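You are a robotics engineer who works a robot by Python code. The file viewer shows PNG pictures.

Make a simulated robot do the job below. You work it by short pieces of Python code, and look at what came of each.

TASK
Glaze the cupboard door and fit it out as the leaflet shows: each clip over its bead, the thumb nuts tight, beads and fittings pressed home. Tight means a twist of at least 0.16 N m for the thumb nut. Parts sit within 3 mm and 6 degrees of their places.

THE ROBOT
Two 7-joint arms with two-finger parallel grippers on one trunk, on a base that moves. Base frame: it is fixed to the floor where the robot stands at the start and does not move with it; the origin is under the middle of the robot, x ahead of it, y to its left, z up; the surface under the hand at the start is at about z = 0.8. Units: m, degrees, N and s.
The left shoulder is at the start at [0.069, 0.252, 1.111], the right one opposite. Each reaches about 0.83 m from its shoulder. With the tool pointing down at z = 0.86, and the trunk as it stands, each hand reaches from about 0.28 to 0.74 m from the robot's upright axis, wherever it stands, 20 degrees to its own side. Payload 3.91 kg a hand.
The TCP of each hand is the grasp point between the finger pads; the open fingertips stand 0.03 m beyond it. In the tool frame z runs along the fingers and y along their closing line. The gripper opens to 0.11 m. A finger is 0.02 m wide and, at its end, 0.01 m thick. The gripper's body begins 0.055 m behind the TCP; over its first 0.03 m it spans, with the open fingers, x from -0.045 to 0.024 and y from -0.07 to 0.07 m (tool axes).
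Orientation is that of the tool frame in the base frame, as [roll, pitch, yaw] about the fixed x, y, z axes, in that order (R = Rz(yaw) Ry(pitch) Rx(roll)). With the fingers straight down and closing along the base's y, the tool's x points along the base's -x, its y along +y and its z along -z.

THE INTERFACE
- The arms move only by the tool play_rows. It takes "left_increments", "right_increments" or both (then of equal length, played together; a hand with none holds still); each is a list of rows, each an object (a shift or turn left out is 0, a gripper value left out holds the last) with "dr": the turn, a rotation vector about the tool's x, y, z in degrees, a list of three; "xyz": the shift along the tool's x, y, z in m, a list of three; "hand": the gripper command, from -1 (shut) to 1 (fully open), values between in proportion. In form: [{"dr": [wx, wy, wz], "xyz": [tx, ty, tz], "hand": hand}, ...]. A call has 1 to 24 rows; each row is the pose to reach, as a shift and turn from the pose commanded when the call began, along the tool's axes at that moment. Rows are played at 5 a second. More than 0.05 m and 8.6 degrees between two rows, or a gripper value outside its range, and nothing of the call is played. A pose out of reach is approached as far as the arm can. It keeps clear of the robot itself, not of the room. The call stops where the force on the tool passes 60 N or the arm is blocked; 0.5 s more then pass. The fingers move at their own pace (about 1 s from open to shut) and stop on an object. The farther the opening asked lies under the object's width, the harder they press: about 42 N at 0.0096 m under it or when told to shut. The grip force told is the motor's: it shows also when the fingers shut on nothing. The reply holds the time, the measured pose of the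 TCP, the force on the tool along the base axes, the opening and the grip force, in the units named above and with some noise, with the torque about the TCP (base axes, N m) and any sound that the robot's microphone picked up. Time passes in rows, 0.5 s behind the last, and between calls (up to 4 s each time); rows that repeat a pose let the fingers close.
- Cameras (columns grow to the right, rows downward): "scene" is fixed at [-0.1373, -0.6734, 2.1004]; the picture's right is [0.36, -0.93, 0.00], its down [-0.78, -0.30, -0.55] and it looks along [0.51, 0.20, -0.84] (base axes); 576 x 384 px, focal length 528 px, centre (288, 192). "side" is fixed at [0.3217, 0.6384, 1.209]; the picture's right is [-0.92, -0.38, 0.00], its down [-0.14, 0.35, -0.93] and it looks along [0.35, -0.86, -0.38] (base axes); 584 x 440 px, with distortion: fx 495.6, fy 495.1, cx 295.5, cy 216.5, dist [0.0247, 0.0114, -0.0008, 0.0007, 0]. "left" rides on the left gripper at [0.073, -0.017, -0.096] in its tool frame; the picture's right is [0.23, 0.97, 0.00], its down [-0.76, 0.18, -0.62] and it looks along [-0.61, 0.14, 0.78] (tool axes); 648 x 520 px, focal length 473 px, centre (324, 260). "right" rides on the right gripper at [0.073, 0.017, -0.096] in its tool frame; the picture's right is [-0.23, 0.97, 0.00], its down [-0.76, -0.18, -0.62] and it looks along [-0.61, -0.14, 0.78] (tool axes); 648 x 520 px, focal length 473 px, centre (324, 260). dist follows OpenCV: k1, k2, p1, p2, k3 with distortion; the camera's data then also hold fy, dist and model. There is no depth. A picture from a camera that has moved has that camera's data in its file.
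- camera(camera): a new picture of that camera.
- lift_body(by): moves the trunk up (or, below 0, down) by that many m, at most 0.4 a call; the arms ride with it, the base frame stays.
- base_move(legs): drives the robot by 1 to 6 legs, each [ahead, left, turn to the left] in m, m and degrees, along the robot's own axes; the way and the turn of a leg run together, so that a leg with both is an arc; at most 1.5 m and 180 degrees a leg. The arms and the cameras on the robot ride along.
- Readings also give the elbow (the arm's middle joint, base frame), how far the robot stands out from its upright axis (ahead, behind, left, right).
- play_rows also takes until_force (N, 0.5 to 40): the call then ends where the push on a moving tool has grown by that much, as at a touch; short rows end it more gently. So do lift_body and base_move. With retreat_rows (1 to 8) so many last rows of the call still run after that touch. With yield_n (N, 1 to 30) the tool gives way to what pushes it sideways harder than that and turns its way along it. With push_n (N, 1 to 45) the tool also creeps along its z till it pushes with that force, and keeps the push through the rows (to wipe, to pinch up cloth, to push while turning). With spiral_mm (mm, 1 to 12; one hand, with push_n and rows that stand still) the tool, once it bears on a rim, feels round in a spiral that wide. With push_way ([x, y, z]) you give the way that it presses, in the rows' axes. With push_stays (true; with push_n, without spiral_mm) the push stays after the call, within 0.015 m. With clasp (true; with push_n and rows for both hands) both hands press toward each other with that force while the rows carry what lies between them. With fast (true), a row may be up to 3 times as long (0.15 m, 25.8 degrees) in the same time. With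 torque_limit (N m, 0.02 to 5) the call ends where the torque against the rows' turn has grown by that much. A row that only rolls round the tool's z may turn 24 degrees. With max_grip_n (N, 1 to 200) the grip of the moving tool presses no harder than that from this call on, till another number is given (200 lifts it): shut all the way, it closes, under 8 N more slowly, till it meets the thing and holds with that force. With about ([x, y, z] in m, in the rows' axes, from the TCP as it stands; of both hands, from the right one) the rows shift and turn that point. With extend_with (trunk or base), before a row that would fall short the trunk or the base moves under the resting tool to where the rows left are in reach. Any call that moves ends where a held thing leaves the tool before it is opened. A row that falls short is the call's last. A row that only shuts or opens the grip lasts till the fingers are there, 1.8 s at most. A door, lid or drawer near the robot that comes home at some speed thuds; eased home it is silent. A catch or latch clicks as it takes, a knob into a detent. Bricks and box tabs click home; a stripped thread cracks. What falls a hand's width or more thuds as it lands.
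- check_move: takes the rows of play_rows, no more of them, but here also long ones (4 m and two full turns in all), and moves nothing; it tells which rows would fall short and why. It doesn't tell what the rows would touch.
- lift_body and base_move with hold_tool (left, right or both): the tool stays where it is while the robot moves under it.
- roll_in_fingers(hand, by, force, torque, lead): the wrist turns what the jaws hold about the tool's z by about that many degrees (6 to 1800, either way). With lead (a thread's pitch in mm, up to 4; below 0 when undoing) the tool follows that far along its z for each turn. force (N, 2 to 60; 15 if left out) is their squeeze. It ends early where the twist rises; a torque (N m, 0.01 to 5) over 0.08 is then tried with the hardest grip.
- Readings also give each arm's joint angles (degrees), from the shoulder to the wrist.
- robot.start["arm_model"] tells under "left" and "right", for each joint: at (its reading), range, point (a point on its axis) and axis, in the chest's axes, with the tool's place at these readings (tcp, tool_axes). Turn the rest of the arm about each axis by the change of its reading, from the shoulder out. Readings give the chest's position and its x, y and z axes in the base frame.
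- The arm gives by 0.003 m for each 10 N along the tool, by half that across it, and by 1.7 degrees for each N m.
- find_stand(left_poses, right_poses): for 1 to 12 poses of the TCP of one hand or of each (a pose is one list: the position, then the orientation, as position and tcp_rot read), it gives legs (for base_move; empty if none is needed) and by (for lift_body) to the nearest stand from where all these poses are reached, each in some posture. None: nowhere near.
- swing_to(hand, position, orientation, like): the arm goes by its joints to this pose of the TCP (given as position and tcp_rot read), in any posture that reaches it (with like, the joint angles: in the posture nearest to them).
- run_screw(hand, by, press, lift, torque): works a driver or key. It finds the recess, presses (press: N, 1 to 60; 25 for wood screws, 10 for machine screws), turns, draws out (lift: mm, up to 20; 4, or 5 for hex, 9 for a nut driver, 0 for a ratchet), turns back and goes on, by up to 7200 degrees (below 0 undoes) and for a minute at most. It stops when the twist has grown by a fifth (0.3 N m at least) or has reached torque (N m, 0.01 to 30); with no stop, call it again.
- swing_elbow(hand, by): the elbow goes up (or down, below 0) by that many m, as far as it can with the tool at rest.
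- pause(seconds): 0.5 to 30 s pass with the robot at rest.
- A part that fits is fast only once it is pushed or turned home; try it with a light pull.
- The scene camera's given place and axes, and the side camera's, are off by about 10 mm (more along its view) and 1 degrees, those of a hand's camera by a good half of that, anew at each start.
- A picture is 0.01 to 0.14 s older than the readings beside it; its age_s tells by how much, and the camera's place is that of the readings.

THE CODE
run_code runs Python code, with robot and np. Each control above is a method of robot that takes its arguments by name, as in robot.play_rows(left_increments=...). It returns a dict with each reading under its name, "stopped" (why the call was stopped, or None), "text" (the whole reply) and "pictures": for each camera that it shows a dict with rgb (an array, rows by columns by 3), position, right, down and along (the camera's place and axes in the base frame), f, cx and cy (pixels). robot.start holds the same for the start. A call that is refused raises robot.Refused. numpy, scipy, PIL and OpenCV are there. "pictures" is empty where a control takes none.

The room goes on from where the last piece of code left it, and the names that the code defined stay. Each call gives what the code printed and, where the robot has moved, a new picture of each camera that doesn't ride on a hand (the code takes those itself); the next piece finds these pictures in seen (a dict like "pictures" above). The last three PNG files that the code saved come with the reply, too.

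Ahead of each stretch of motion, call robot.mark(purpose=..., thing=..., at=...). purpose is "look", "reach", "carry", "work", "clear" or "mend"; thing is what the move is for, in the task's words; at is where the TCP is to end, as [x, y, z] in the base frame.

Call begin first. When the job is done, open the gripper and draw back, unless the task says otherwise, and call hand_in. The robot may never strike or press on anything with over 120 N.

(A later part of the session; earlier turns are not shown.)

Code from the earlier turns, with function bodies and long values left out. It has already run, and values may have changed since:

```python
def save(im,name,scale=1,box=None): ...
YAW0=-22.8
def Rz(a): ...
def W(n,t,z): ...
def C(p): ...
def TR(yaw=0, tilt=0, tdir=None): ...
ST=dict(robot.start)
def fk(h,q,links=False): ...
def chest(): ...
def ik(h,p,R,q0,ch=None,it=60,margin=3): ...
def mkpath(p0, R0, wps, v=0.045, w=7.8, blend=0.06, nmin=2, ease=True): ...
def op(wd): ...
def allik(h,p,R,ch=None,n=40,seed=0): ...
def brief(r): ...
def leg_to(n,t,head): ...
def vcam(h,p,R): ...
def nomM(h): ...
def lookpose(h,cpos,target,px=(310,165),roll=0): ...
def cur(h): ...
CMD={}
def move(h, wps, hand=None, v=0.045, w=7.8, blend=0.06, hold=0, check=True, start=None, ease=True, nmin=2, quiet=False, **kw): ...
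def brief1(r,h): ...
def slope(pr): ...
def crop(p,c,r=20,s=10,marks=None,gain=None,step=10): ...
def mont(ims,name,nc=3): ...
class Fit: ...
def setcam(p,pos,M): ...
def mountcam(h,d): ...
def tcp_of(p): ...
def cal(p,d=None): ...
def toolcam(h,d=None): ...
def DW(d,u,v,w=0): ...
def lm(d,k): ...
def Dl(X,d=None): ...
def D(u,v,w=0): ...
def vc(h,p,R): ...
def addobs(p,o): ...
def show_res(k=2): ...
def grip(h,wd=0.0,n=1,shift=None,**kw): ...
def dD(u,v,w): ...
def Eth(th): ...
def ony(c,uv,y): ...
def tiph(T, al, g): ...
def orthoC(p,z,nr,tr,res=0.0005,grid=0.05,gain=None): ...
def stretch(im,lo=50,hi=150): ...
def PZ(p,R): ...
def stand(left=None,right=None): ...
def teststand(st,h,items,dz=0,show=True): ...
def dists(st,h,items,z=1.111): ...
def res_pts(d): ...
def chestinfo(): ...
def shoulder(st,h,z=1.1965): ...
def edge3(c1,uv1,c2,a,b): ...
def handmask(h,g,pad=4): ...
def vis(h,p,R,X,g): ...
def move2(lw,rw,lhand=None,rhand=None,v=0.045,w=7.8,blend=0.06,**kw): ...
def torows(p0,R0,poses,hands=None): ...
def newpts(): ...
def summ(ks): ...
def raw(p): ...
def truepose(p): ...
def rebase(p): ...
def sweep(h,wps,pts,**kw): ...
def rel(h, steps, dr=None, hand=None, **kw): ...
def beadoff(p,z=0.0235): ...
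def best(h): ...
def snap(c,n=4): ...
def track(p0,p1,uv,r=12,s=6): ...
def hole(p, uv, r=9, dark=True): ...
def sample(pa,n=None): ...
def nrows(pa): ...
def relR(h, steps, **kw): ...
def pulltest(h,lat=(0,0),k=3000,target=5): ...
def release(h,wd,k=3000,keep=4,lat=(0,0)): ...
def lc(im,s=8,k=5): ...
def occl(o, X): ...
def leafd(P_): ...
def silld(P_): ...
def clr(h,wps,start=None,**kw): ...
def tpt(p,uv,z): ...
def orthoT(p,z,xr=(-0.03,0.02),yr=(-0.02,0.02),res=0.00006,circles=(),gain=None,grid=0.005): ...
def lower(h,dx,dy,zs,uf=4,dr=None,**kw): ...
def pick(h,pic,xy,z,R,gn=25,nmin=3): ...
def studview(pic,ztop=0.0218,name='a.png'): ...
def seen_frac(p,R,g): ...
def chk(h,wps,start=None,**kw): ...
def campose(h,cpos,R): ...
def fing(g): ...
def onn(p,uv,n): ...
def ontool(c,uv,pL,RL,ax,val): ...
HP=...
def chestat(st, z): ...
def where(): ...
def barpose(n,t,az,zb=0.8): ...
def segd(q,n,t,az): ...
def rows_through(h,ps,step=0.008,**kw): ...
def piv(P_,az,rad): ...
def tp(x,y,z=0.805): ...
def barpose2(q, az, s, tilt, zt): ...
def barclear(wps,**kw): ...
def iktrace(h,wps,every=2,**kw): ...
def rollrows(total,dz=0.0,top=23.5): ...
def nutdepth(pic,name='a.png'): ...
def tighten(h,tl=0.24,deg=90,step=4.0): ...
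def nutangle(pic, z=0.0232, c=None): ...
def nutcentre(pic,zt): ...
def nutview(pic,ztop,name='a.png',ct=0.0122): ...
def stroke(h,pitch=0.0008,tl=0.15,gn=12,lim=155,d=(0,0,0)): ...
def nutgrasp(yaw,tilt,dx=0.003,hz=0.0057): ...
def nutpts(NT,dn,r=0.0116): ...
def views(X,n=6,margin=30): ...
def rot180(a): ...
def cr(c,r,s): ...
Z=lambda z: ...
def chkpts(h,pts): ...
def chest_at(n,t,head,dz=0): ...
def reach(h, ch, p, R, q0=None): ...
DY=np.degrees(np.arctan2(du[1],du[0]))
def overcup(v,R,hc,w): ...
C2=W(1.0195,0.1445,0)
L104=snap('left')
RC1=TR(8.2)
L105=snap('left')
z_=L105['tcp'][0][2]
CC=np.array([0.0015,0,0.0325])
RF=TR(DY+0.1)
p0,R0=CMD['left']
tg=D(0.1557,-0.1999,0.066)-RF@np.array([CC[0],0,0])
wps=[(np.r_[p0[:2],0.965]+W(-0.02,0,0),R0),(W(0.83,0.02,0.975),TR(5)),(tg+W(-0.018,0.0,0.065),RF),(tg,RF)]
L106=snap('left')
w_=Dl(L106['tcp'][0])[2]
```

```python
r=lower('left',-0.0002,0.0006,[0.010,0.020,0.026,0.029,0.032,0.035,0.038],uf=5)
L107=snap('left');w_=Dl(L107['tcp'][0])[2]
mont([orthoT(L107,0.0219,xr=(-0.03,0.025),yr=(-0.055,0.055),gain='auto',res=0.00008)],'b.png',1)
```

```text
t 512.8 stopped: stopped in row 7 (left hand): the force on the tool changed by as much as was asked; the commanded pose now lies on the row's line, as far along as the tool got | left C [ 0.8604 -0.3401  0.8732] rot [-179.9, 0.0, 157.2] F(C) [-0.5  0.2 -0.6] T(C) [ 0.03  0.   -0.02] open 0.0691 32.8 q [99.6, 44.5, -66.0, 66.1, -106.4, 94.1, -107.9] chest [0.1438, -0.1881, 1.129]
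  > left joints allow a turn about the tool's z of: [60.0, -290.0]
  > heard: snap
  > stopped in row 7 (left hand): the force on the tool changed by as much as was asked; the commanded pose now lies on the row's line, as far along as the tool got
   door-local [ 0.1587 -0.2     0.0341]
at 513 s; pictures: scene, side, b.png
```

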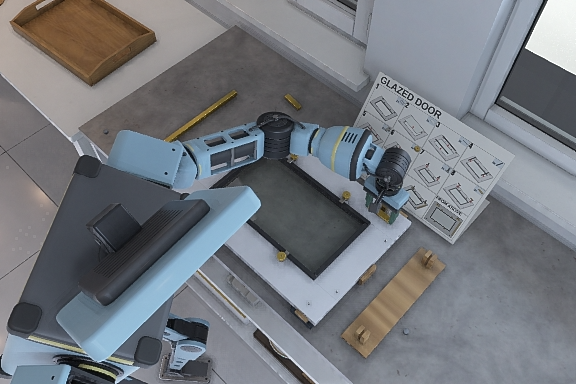

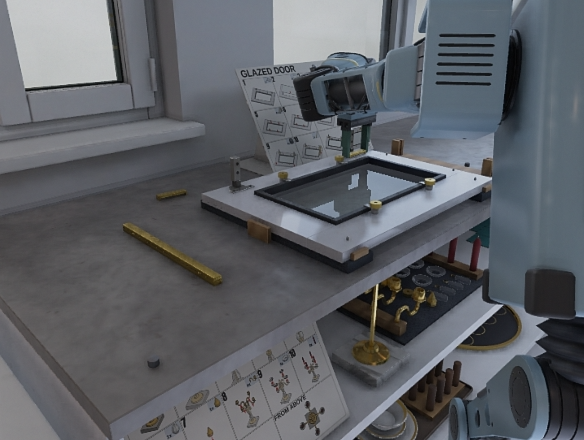

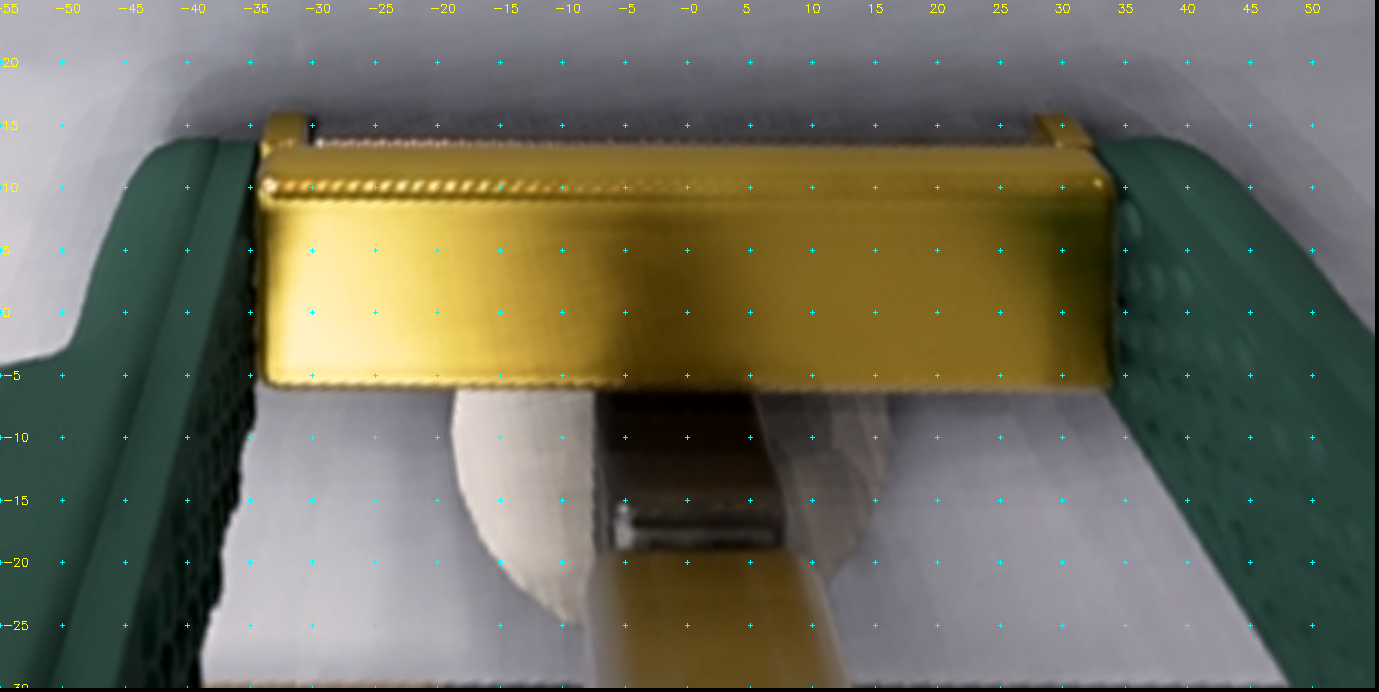

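```python
robot.mark(purpose='work',thing='hinge cover',at=[float(x) for x in CMD['left'][0]])
r=rel('left',[(0,0,-0.004),(0,0.0002,-0.008),(0,0.0002,-0.008),(0,0.0002,-0.008)])
L108=snap('left');print(Dl(L108['tcp'][0]).round(4))
a=orthoT(L108,0.0219,xr=(-0.03,0.025),yr=(-0.055,0.055),gain='auto',res=0.0001)
robot.mark(purpose='clear',thing='hinge cover',at=[float(x) for x in CMD['left'][0]+Z(0.09)])
r=rel('left',[(0,-0.0001,0.004),(0,-0.0002,0.0062),(0,-0.0002,0.0062)],hand=[None,None,0.088])
L109=snap('left');mont([a,orthoT(L109,0.0219,xr=(-0.03,0.025),yr=(-0.055,0.055),gain='auto',res=0.0001)],'b.png',1)
p0,R0=CMD['left']
for yaw,tilt in((-9.3,16),(-7,16),(-7,20)):
    R=TR(yaw,tilt,yaw);pg=C2+Z(0.8042)-R[:,2]*0.03
    chkpts('left',[(p0+Z(0.10)+W(-0.01,0,0),R0),(W(0.87,0.0,0.975),TR(0,5)),(pg+Z(0.1)+W(-0.02,0,0),R),(pg-R[:,2]*0.035,R),(pg,R)])
    print(yaw,tilt,ik('left',pg,R,np.array([80,95,-75,65,-75,55,-160.]),margin=0)[0].round(0))
```

```text
t 513.7 stopped: None | left C [ 0.8604 -0.3402  0.8732] rot [-179.9, 0.0, 157.2] F(C) [ 0.7  3.1 14. ] T(C) [ 0.19  0.07 -0.04] open 0.0691 32.9 q [99.6, 44.3, -66.0, 65.7, -106.5, 93.9, -108.1] chest [0.1439, -0.1881, 1.1277]
  > left joints allow a turn about the tool's z of: [60.0, -300.0]
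   door-local [ 0.1592 -0.1998  0.0356]
[ 0.1586 -0.2     0.0341]
t 515.0 stopped: None | left C [ 0.8593 -0.3405  0.87  ] rot [-179.9, 0.0, 157.2] F(C) [-0.2  0.3 -0.3] T(C) [ 0.01 -0.02  0.  ] open 0.0882 0.1 q [99.4, 44.5, -66.1, 66.1, -106.5, 93.8, -107.9] chest [0.1441, -0.1876, 1.1288]
  > left joints allow a turn about the tool's z of: [60.0, -290.0]
   door-local [ 0.1581 -0.2001  0.0324]
every row is in reach
-9.3 16 [  77.   98.  -79.   67.  -76.   50. -168.]
every row is in reach
-7 16 [  77.   98.  -79.   67.  -77.   50. -165.]
every row is in reach
-7 20 [  76.  100.  -80.   72.  -79.   43. -161.]
at 515 s; pictures: scene, side, b.png
```

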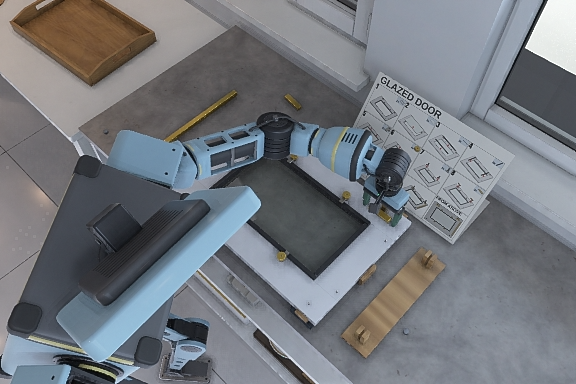

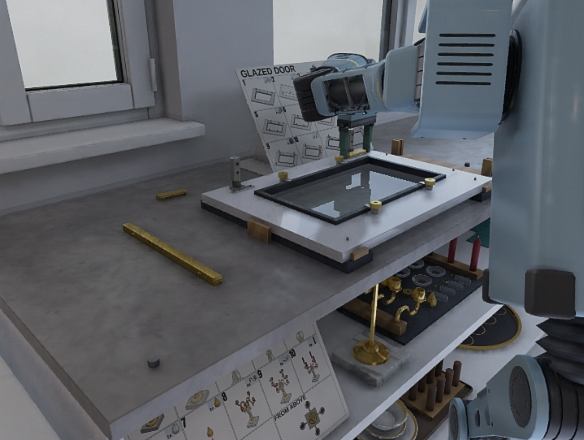

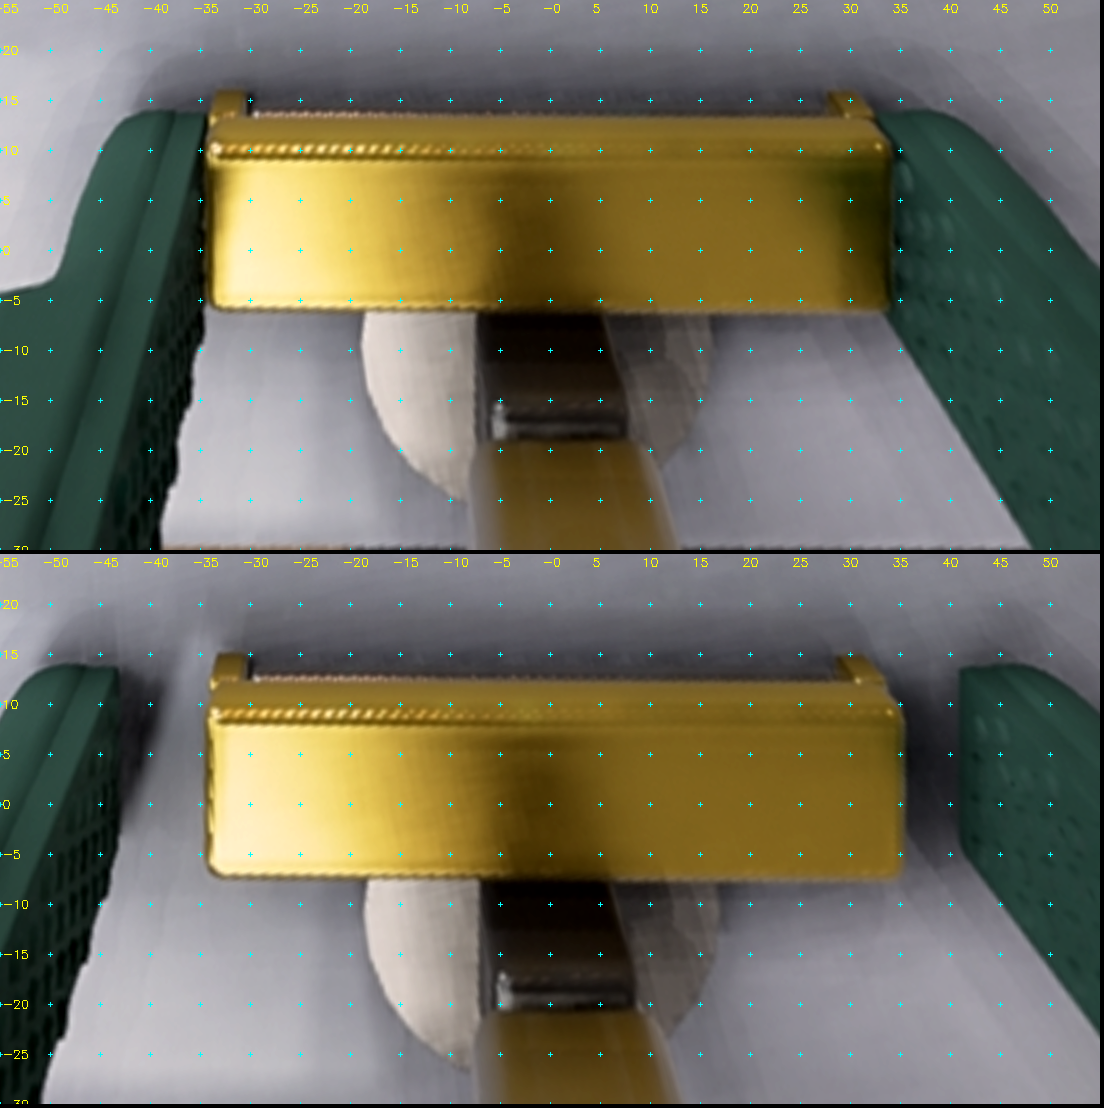

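```python
RC2=TR(-9.3,16,-9.3);pg2=C2+Z(0.8045)-RC2[:,2]*0.03
P_=(pg2+HP['left']@RC2.T)@Rz(YAW0);print('lowest',P_[np.argsort(P_[:,2])[:6]].round(3))
wps=[(p0+Z(0.10)+W(-0.008,0,0),R0),(W(0.89,0.0,0.985),TR(0,7)),(pg2+Z(0.11)+W(-0.025,0,0),RC2),(pg2+Z(0.035),RC2)]
clr('left',wps);chk('left',wps)
def hingeclr(h,wps,**kw):
    m=[]
    F=np.array([[x,y,z] for x in(-0.01,0.01) for y in(-0.055,-0.04,-0.02,0,0.02,0.04,0.055) for z in(0.033,0)])
    for p,R,s in sample(mkpath(*CMD[h],wps,**kw)):
        P_=(p+np.vstack([HP[h],F])@R.T)@Rz(YAW0)
        for t_ in(0.06,-0.3405):
            d=np.sqrt(np.maximum(0,abs(P_[:,0]-0.88)-0.008)**2+np.maximum(0,abs(P_[:,1]-t_)-0.009)**2+np.maximum(0,P_[:,2]-0.909)**2);m.append((round(float(d.min()),3),round(float(s),2),t_))
    print('hinge arms',sorted(x for x in m if x[2]>0)[:2],sorted(x for x in m if x[2]<0)[:4])
hingeclr('left',wps)
```

```text
lowest [[0.974 0.152 0.88 ]
 [0.983 0.207 0.88 ]
 [0.965 0.097 0.88 ]
 [0.881 0.129 0.889]
 [0.887 0.165 0.889]
 [1.039 0.141 0.899]]
min leaflet (np.float64(0.25), 0.1) min sill/wall (np.float64(4.0), 0.074) rows 18
left 18 rows: every row is in reach
hinge arms [(0.037, 2.16, 0.06), (0.041, 1.96, 0.06)] [(0.004, 0.25, -0.3405), (0.007, 0.7, -0.3405), (0.026, 1.08, -0.3405), (0.033, 1.21, -0.3405)]
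at 515 s; pictures: scene, side
```

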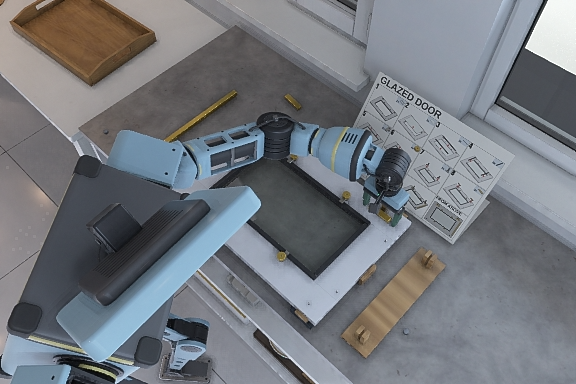

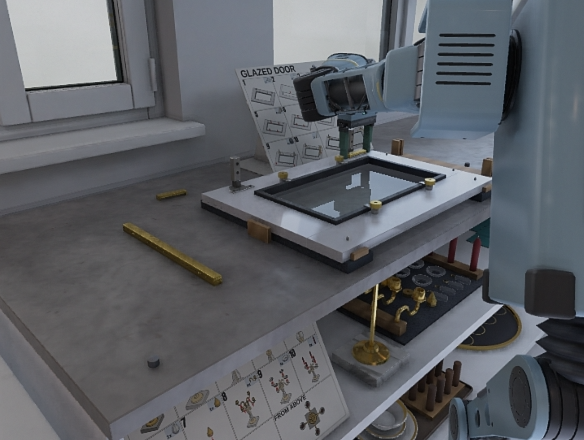

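```python
robot.mark(purpose='reach',thing='hinge cover',at=[float(x) for x in pg2])
r=move('left',wps,hold=1)
L110=snap('left');print(C(L110['tcp'][0]),C(CMD['left'][0]));save(L110['rgb'],'a.png')
save(orthoC(L110,0.8095,(0.99,1.05),(0.085,0.205),res=0.0001,grid=0.01),'b.png')
```

```text
t 518.9 stopped: None | left C [1.0134 0.1453 0.8669] rot [-180.0, 15.9, 147.9] F(C) [ 0.  -0.6 -0.1] T(C) [-0.02 -0.04  0.02] open 0.0882 0.0 q [89.3, 99.9, -81.9, 68.3, -81.0, 57.1, -167.3] chest [0.1429, -0.1888, 1.1258]
  > left joints allow a turn about the tool's z of: [0.0, -340.0]
[1.0137 0.1455 0.8667] [1.0113 0.1458 0.8683]
at 519 s; pictures: scene, side, a.png, b.png
```

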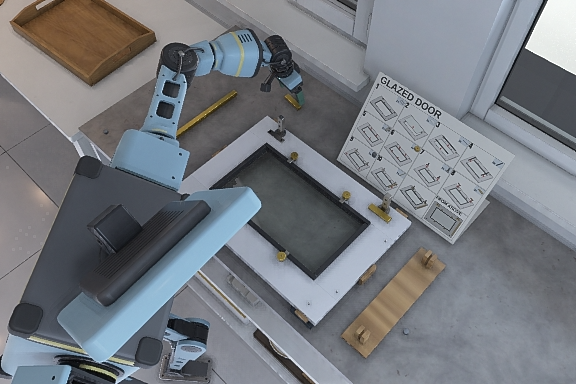

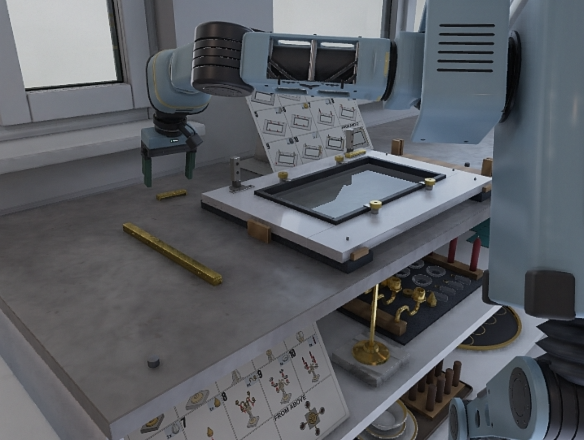

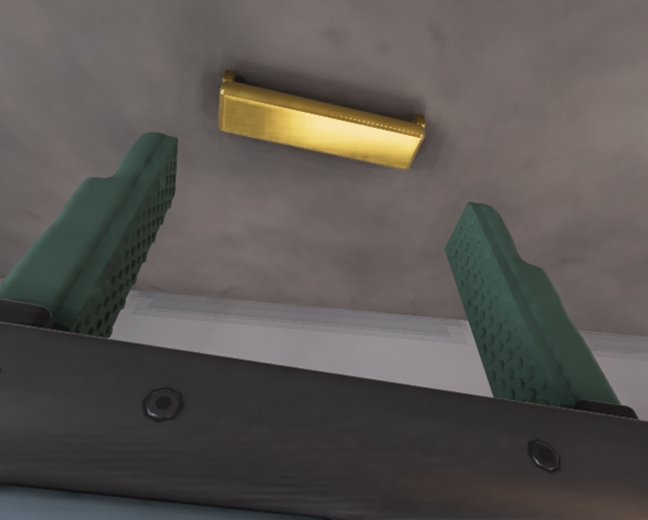

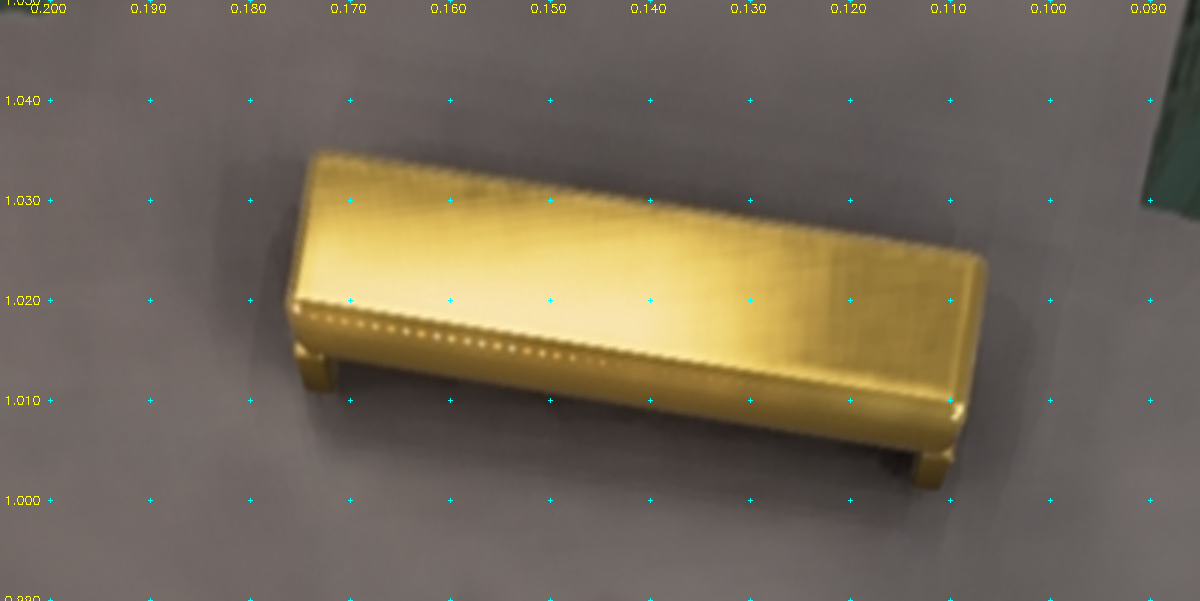

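```python
RC2=TR(-8.9,16,-8.9);pg2=W(1.0215,0.1413,0.8056)-RC2[:,2]*0.03
r=move('left',[(pg2,RC2)],nmin=4)
r=grip('left',0.0,n=1,max_grip_n=35)
L111=snap('left');print(C(L111['tcp'][0]),C(CMD['left'][0]),'tip',C(L111['tcp'][0]+L111['tcp'][1][:,2]*0.03))
save(orthoC(L111,0.8095,(0.99,1.05),(0.085,0.205),res=0.0001,grid=0.01),'b.png')
```

```text
t 520.0 stopped: None | left C [1.015  0.142  0.8328] rot [-179.9, 16.0, 148.4] F(C) [-0.  -0.7  0. ] T(C) [ 0.   -0.01 -0.04] open 0.0882 0.1 q [87.0, 97.4, -85.2, 66.4, -78.7, 52.0, -166.9] chest [0.1427, -0.1887, 1.1258]
  > left joints allow a turn about the tool's z of: [0.0, -340.0]
t 521.2 stopped: None | left C [1.015  0.1419 0.8327] rot [-179.9, 16.0, 148.4] F(C) [ 0.7  0.2 -0.3] T(C) [ 0.03 -0.01 -0.01] open 0.0692 32.9 q [87.0, 97.4, -85.2, 66.4, -78.8, 52.0, -166.9] chest [0.1428, -0.1887, 1.1258]
  > left joints allow a turn about the tool's z of: [0.0, -340.0]
[1.0151 0.1418 0.8329] [1.0133 0.1426 0.8344] tip [1.0233 0.1405 0.8041]
at 521 s; pictures: scene, side, b.png
```

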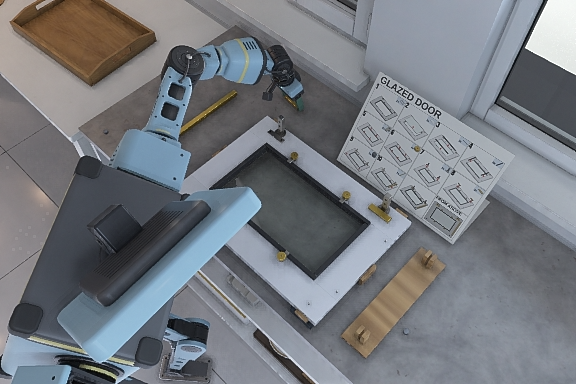

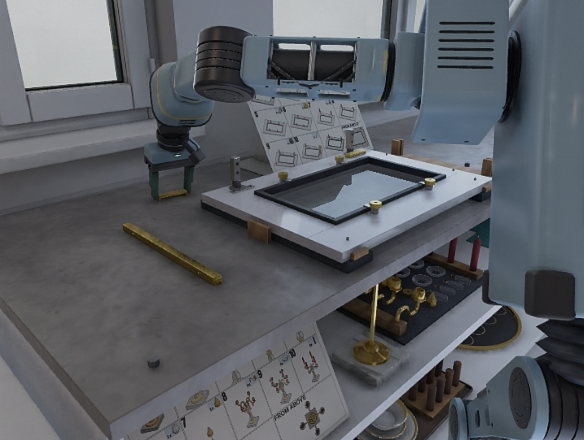

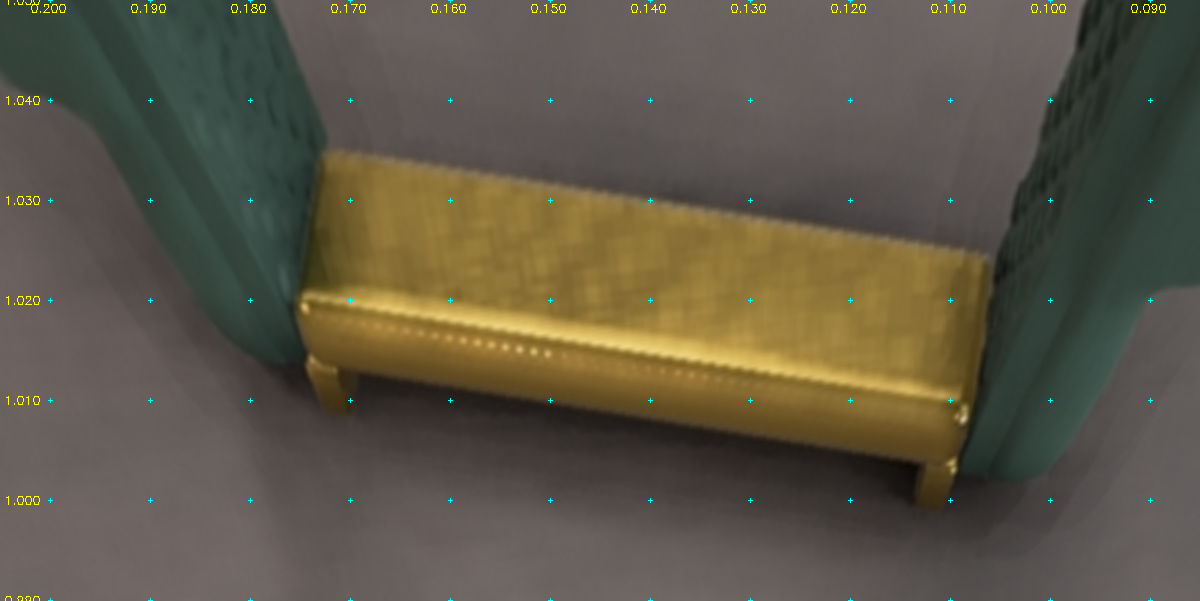

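```python
p1,R1=L111['tcp'];CT=R1.T@(W(1.0222,0.1407,0.8095)-p1);CB=R1.T@(W(1.0222,0.1407,0.800)-p1);print(CT,CB)
RF2=TR(-0.6,16,-0.6);tg=D(0.1556,0.2006,0.0035+0.024)-RF2@CB
p0,R0=CMD['left']
wps=[(p0+Z(0.065)+W(-0.01,0.002,0),R0),(W(0.835,0.145,0.912),TR(-3,16,-3)),(tg+W(-0.012,0,0.010),RF2),(tg,RF2)]
chk('left',wps,blend=0.04);hingeclr('left',wps,blend=0.04);sweep('left',wps,[CB],blend=0.04)
```

```text
[-0.0005  0.      0.0245] [0.0022 0.     0.0336]
left 9 rows: every row is in reach
hinge arms [(0.003, 4.0, 0.06), (0.007, 3.71, 0.06)] [(0.337, 3.71, -0.3405), (0.337, 4.0, -0.3405), (0.347, 2.91, -0.3405), (0.378, 2.51, -0.3405)]
0.41 [[1.016, 0.142, 0.828]]
1.09 [[0.993, 0.144, 0.864]]
1.37 [[0.949, 0.144, 0.871]]
1.63 [[0.904, 0.144, 0.874]]
1.92 [[0.86, 0.14, 0.878]]
2.51 [[0.844, 0.102, 0.877]]
2.91 [[0.847, 0.071, 0.874]]
3.71 [[0.854, 0.06, 0.868]]
4.0 [[0.857, 0.06, 0.865]]
at 521 s; pictures: scene, side
```

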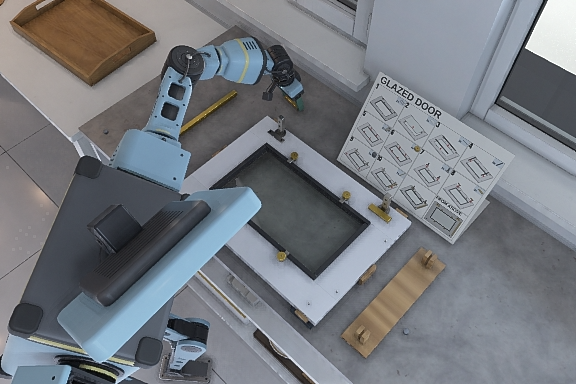

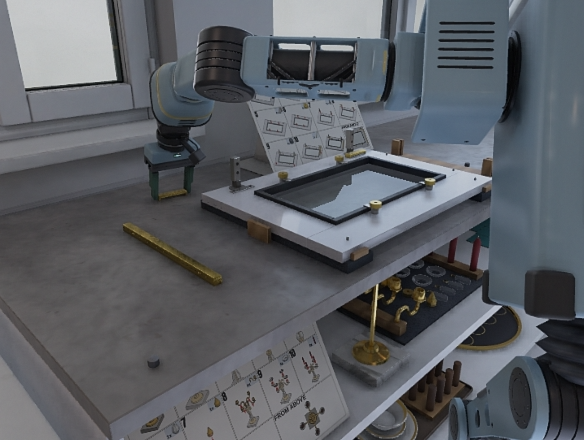

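```python
wps=[(p0+Z(0.065)+W(-0.01,0.002,0),R0),(W(0.825,0.150,0.912),TR(-3,16,-3)),(tg+W(-0.015,0,0.010),RF2),(tg,RF2)]
robot.mark(purpose='carry',thing='hinge cover',at=[float(x) for x in tg-Z(0.026)])
r=move('left',wps,blend=0.04,v=0.038,hold=1)
L112=snap('left');p1,R1=L112['tcp'];print(Dl(p1).round(4),Dl(CMD['left'][0]).round(4),'cover bottom C',C(p1+R1@CB))
zt=(p1+R1@CT)[2];c=C(p1+R1@CT)
mont([orthoC(L112,D(0,0,0.0035)[2],(0.835,0.88),(0.005,0.115),res=0.00008,grid=0.005),orthoC(L112,zt,(0.835,0.88),(0.005,0.115),res=0.00008,grid=0.005)],'b.png',1)
```

```text
t 523.7 stopped: None | left C [0.8528 0.06   0.8977] rot [-179.9, 16.2, 156.3] F(C) [ 0.2 -0.2  0.2] T(C) [ 0.   -0.03 -0.04] open 0.0692 32.4 q [89.5, 116.3, -79.5, 117.4, -100.8, 61.6, -119.4] chest [0.1433, -0.1892, 1.1275]
  > left joints allow a turn about the tool's z of: [50.0, -290.0]
[0.1514 0.2007 0.0593] [0.1484 0.2006 0.0604] cover bottom C [0.8605 0.0602 0.864 ]
at 524 s; pictures: scene, side, b.png
```

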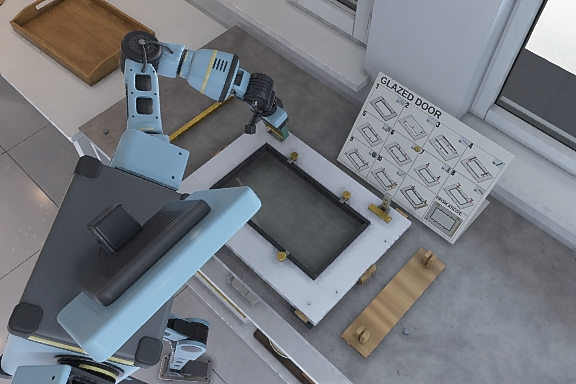

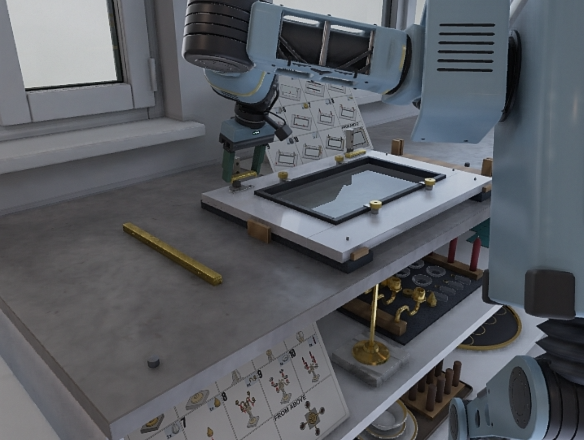

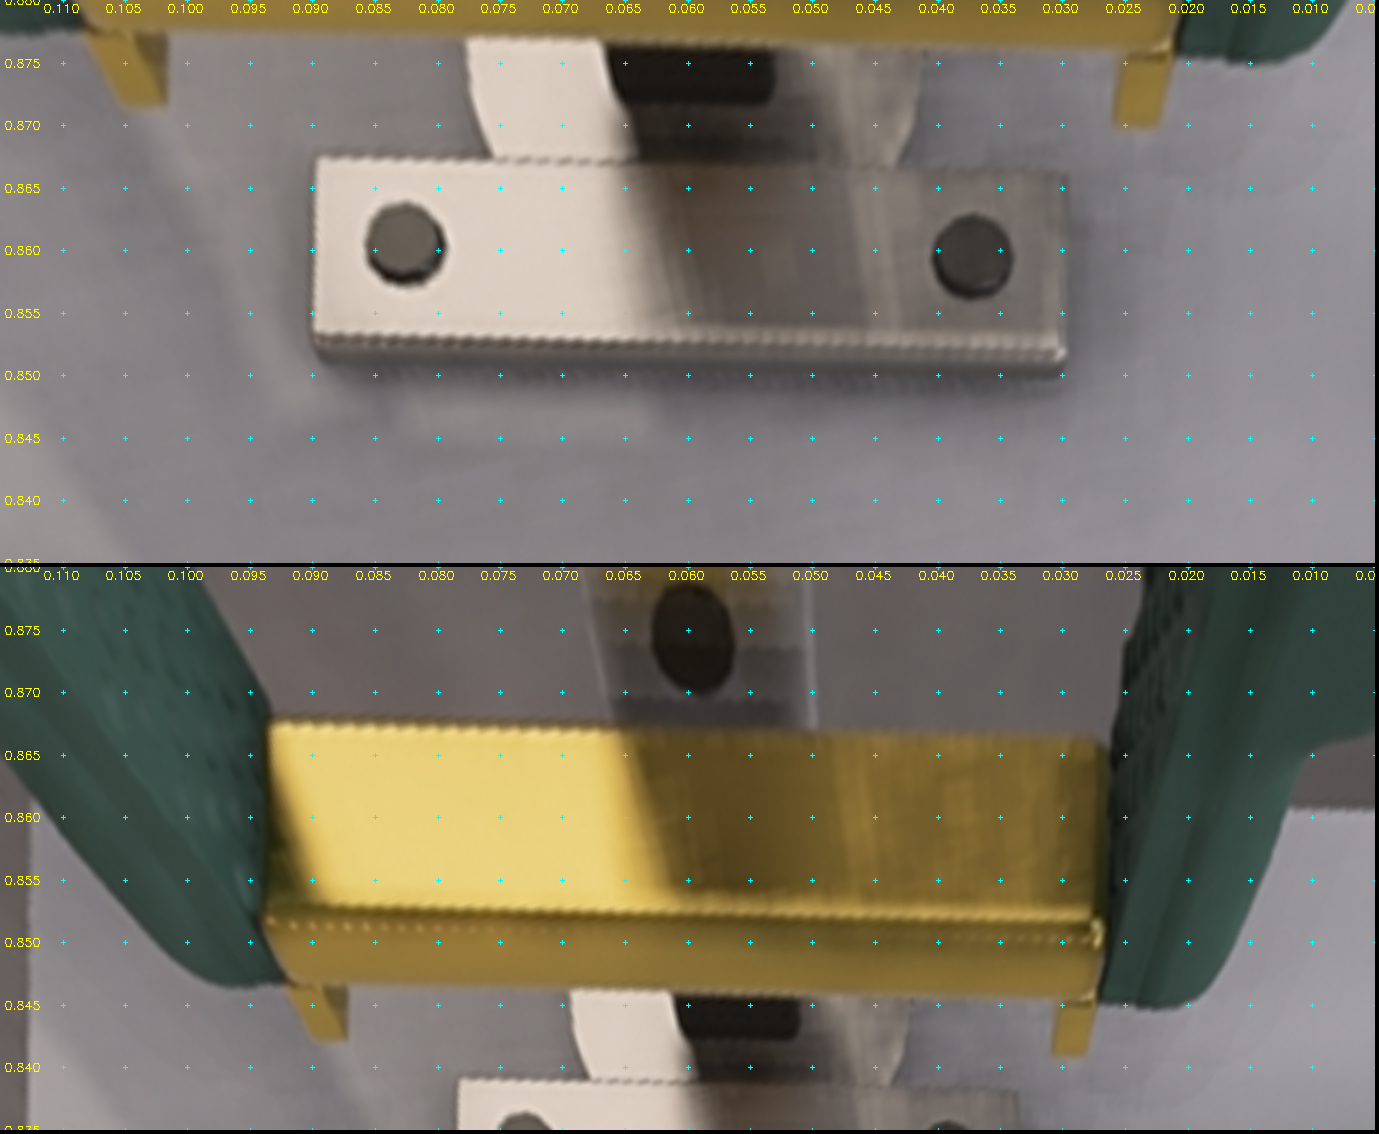

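```python
r=rel('left',[(-0.0002,-0.0002,-0.008),(-0.0003,-0.0002,-0.015),(-0.0003,-0.0002,-0.018),(-0.0003,-0.0002,-0.018)])
L113=snap('left');p1,R1=L113['tcp'];print(Dl(p1).round(4),Dl(CMD['left'][0]).round(4),'cover bottom C',C(p1+R1@CB))
zt=(p1+R1@CT)[2];zb=(p1+R1@CB)[2]
mont([orthoC(L113,D(0,0,0.0035)[2],(0.835,0.88),(0.005,0.115),res=0.00008,grid=0.005),orthoC(L113,zb,(0.835,0.88),(0.005,0.115),res=0.00008,grid=0.005)],'b.png',1)
```

```text
t 524.7 stopped: None | left C [0.8524 0.0594 0.8785] rot [-179.9, 16.2, 156.3] F(C) [-0.4  0.2 -0.2] T(C) [ 0.02  0.02 -0.04] open 0.0692 32.7 q [88.5, 115.3, -81.9, 117.1, -102.9, 58.8, -117.7] chest [0.1432, -0.1892, 1.1275]
  > left joints allow a turn about the tool's z of: [50.0, -290.0]
   door-local [0.1506 0.1997 0.0409]
[0.1507 0.2005 0.0409] [0.1481 0.2004 0.0424] cover bottom C [0.8598 0.06   0.8456]
at 525 s; pictures: scene, side, b.png
```

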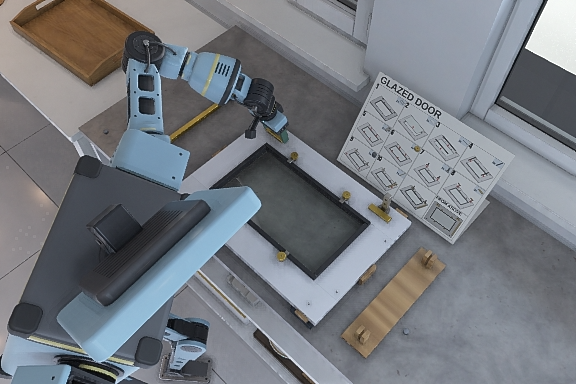

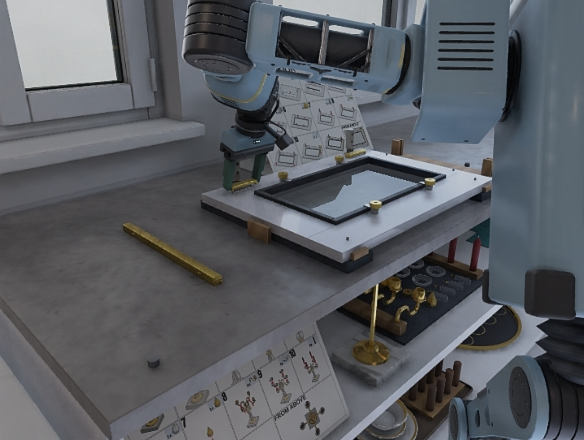

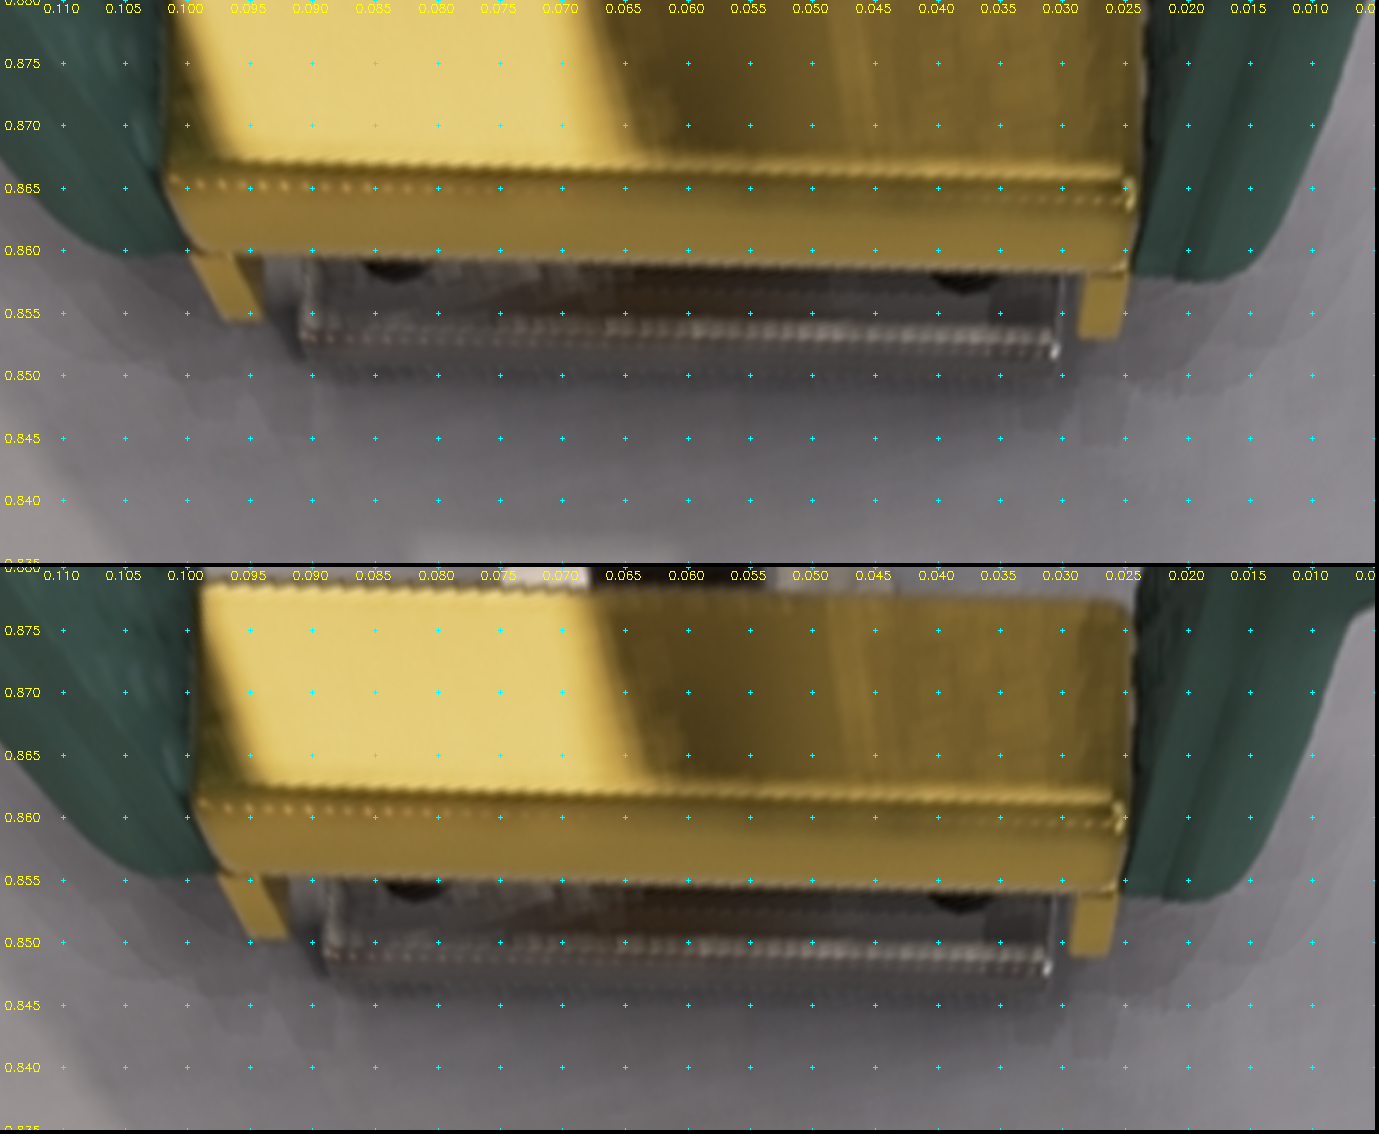

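```python
r=rel('left',[(0.0003,0,-0.003),(0.0003,0,-0.006),(0.0003,0,-0.009),(0.0003,0,-0.012),(0.0003,0,-0.014)],until_force=5)
L114=snap('left');CMD['left']=best('left');p1,R1=L114['tcp'];print(Dl(p1).round(4),'cover bottom C',C(p1+R1@CB))
mont([orthoC(L114,D(0,0,0.0035)[2],(0.835,0.89),(0.005,0.115),res=0.00008,grid=0.005)],'b.png',1)
```

```text
t 526.1 stopped: stopped in row 4 (left hand): the force on the tool changed by as much as was asked; the commanded pose now lies on the row's line, as far along as the tool got | left C [0.8532 0.0592 0.8719] rot [-179.9, 16.2, 156.3] F(C) [ 5.2  0.7 -1.8] T(C) [ 0.07  0.07 -0.01] open 0.0692 32.8 q [87.8, 114.7, -82.4, 116.7, -103.5, 57.8, -117.2] chest [0.1437, -0.1893, 1.1274]
  > left joints allow a turn about the tool's z of: [50.0, -290.0]
  > heard: snap
  > stopped in row 4 (left hand): the force on the tool changed by as much as was asked; the commanded pose now lies on the row's line, as far along as the tool got
   door-local [0.1515 0.1995 0.0343]
[0.1512 0.2006 0.0345] cover bottom C [0.8602 0.06   0.8392]
at 526 s; pictures: scene, side, b.png
```

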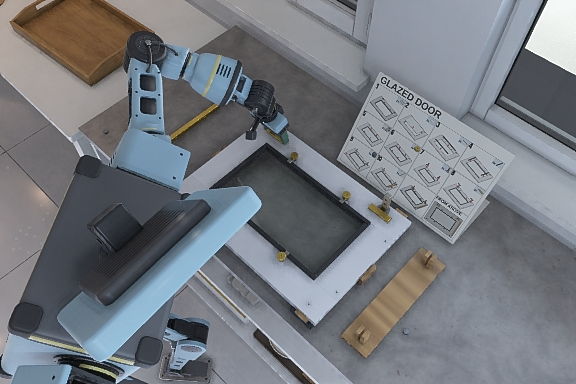

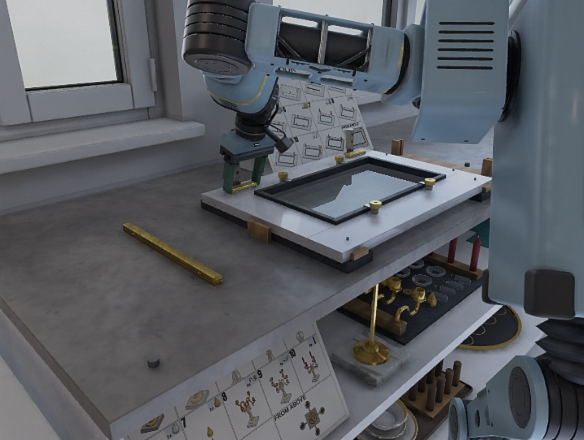

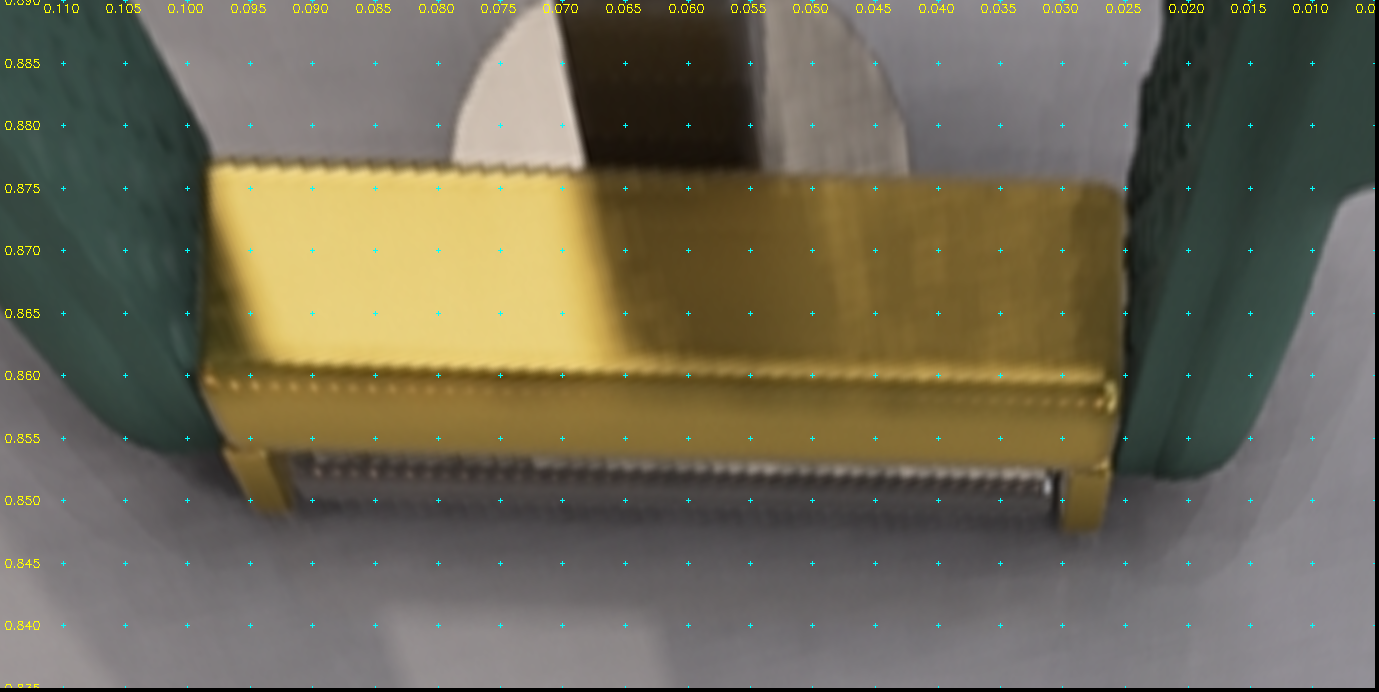

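```python
robot.mark(purpose='work',thing='hinge cover',at=[float(x) for x in CMD['left'][0]])
r=rel('left',[(0.0005,0,-0.004),(0.001,0.0002,-0.008),(0.001,0.0002,-0.008),(0.001,0.0002,-0.008)])
L115=snap('left');print(Dl(L115['tcp'][0]).round(4))
a=orthoC(L115,D(0,0,0.0035)[2],(0.835,0.89),(0.005,0.115),res=0.0001,grid=0.005)
robot.mark(purpose='clear',thing='hinge cover',at=[float(x) for x in CMD['left'][0]+Z(0.09)])
up=max(0,(ST['left_contact_force'][2]-3.5)/1900)
r=rel('left',[(0,-0.0001,up*0.6),(0,-0.0002,up),(0,-0.0002,up)],hand=[None,None,0.088])
L116=snap('left');mont([a,orthoC(L116,D(0,0,0.0035)[2],(0.835,0.89),(0.005,0.115),res=0.0001,grid=0.005)],'b.png',1)
```

```text
t 526.9 stopped: None | left C [0.8531 0.0592 0.8719] rot [-179.9, 16.4, 156.3] F(C) [-0.   0.3 18.3] T(C) [ 0.11  0.09 -0.01] open 0.0692 33.0 q [87.5, 114.6, -82.5, 116.5, -103.7, 57.2, -117.2] chest [0.1423, -0.1887, 1.1264]
  > left joints allow a turn about the tool's z of: [50.0, -290.0]
   door-local [0.1514 0.1996 0.0343]
[0.1519 0.1998 0.0346]
t 527.8 stopped: None | left C [0.853  0.0606 0.8722] rot [179.8, 16.0, 156.2] F(C) [ 0.   0.8 -0.1] T(C) [ 0.04  0.02 -0.01] open 0.0882 0.1 q [87.3, 114.7, -82.0, 116.7, -103.3, 57.9, -117.3] chest [0.1448, -0.1883, 1.1271]
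  > left joints allow a turn about the tool's z of: [50.0, -290.0]
   door-local [0.1512 0.2009 0.0346]
at 528 s; pictures: scene, side, b.png
```

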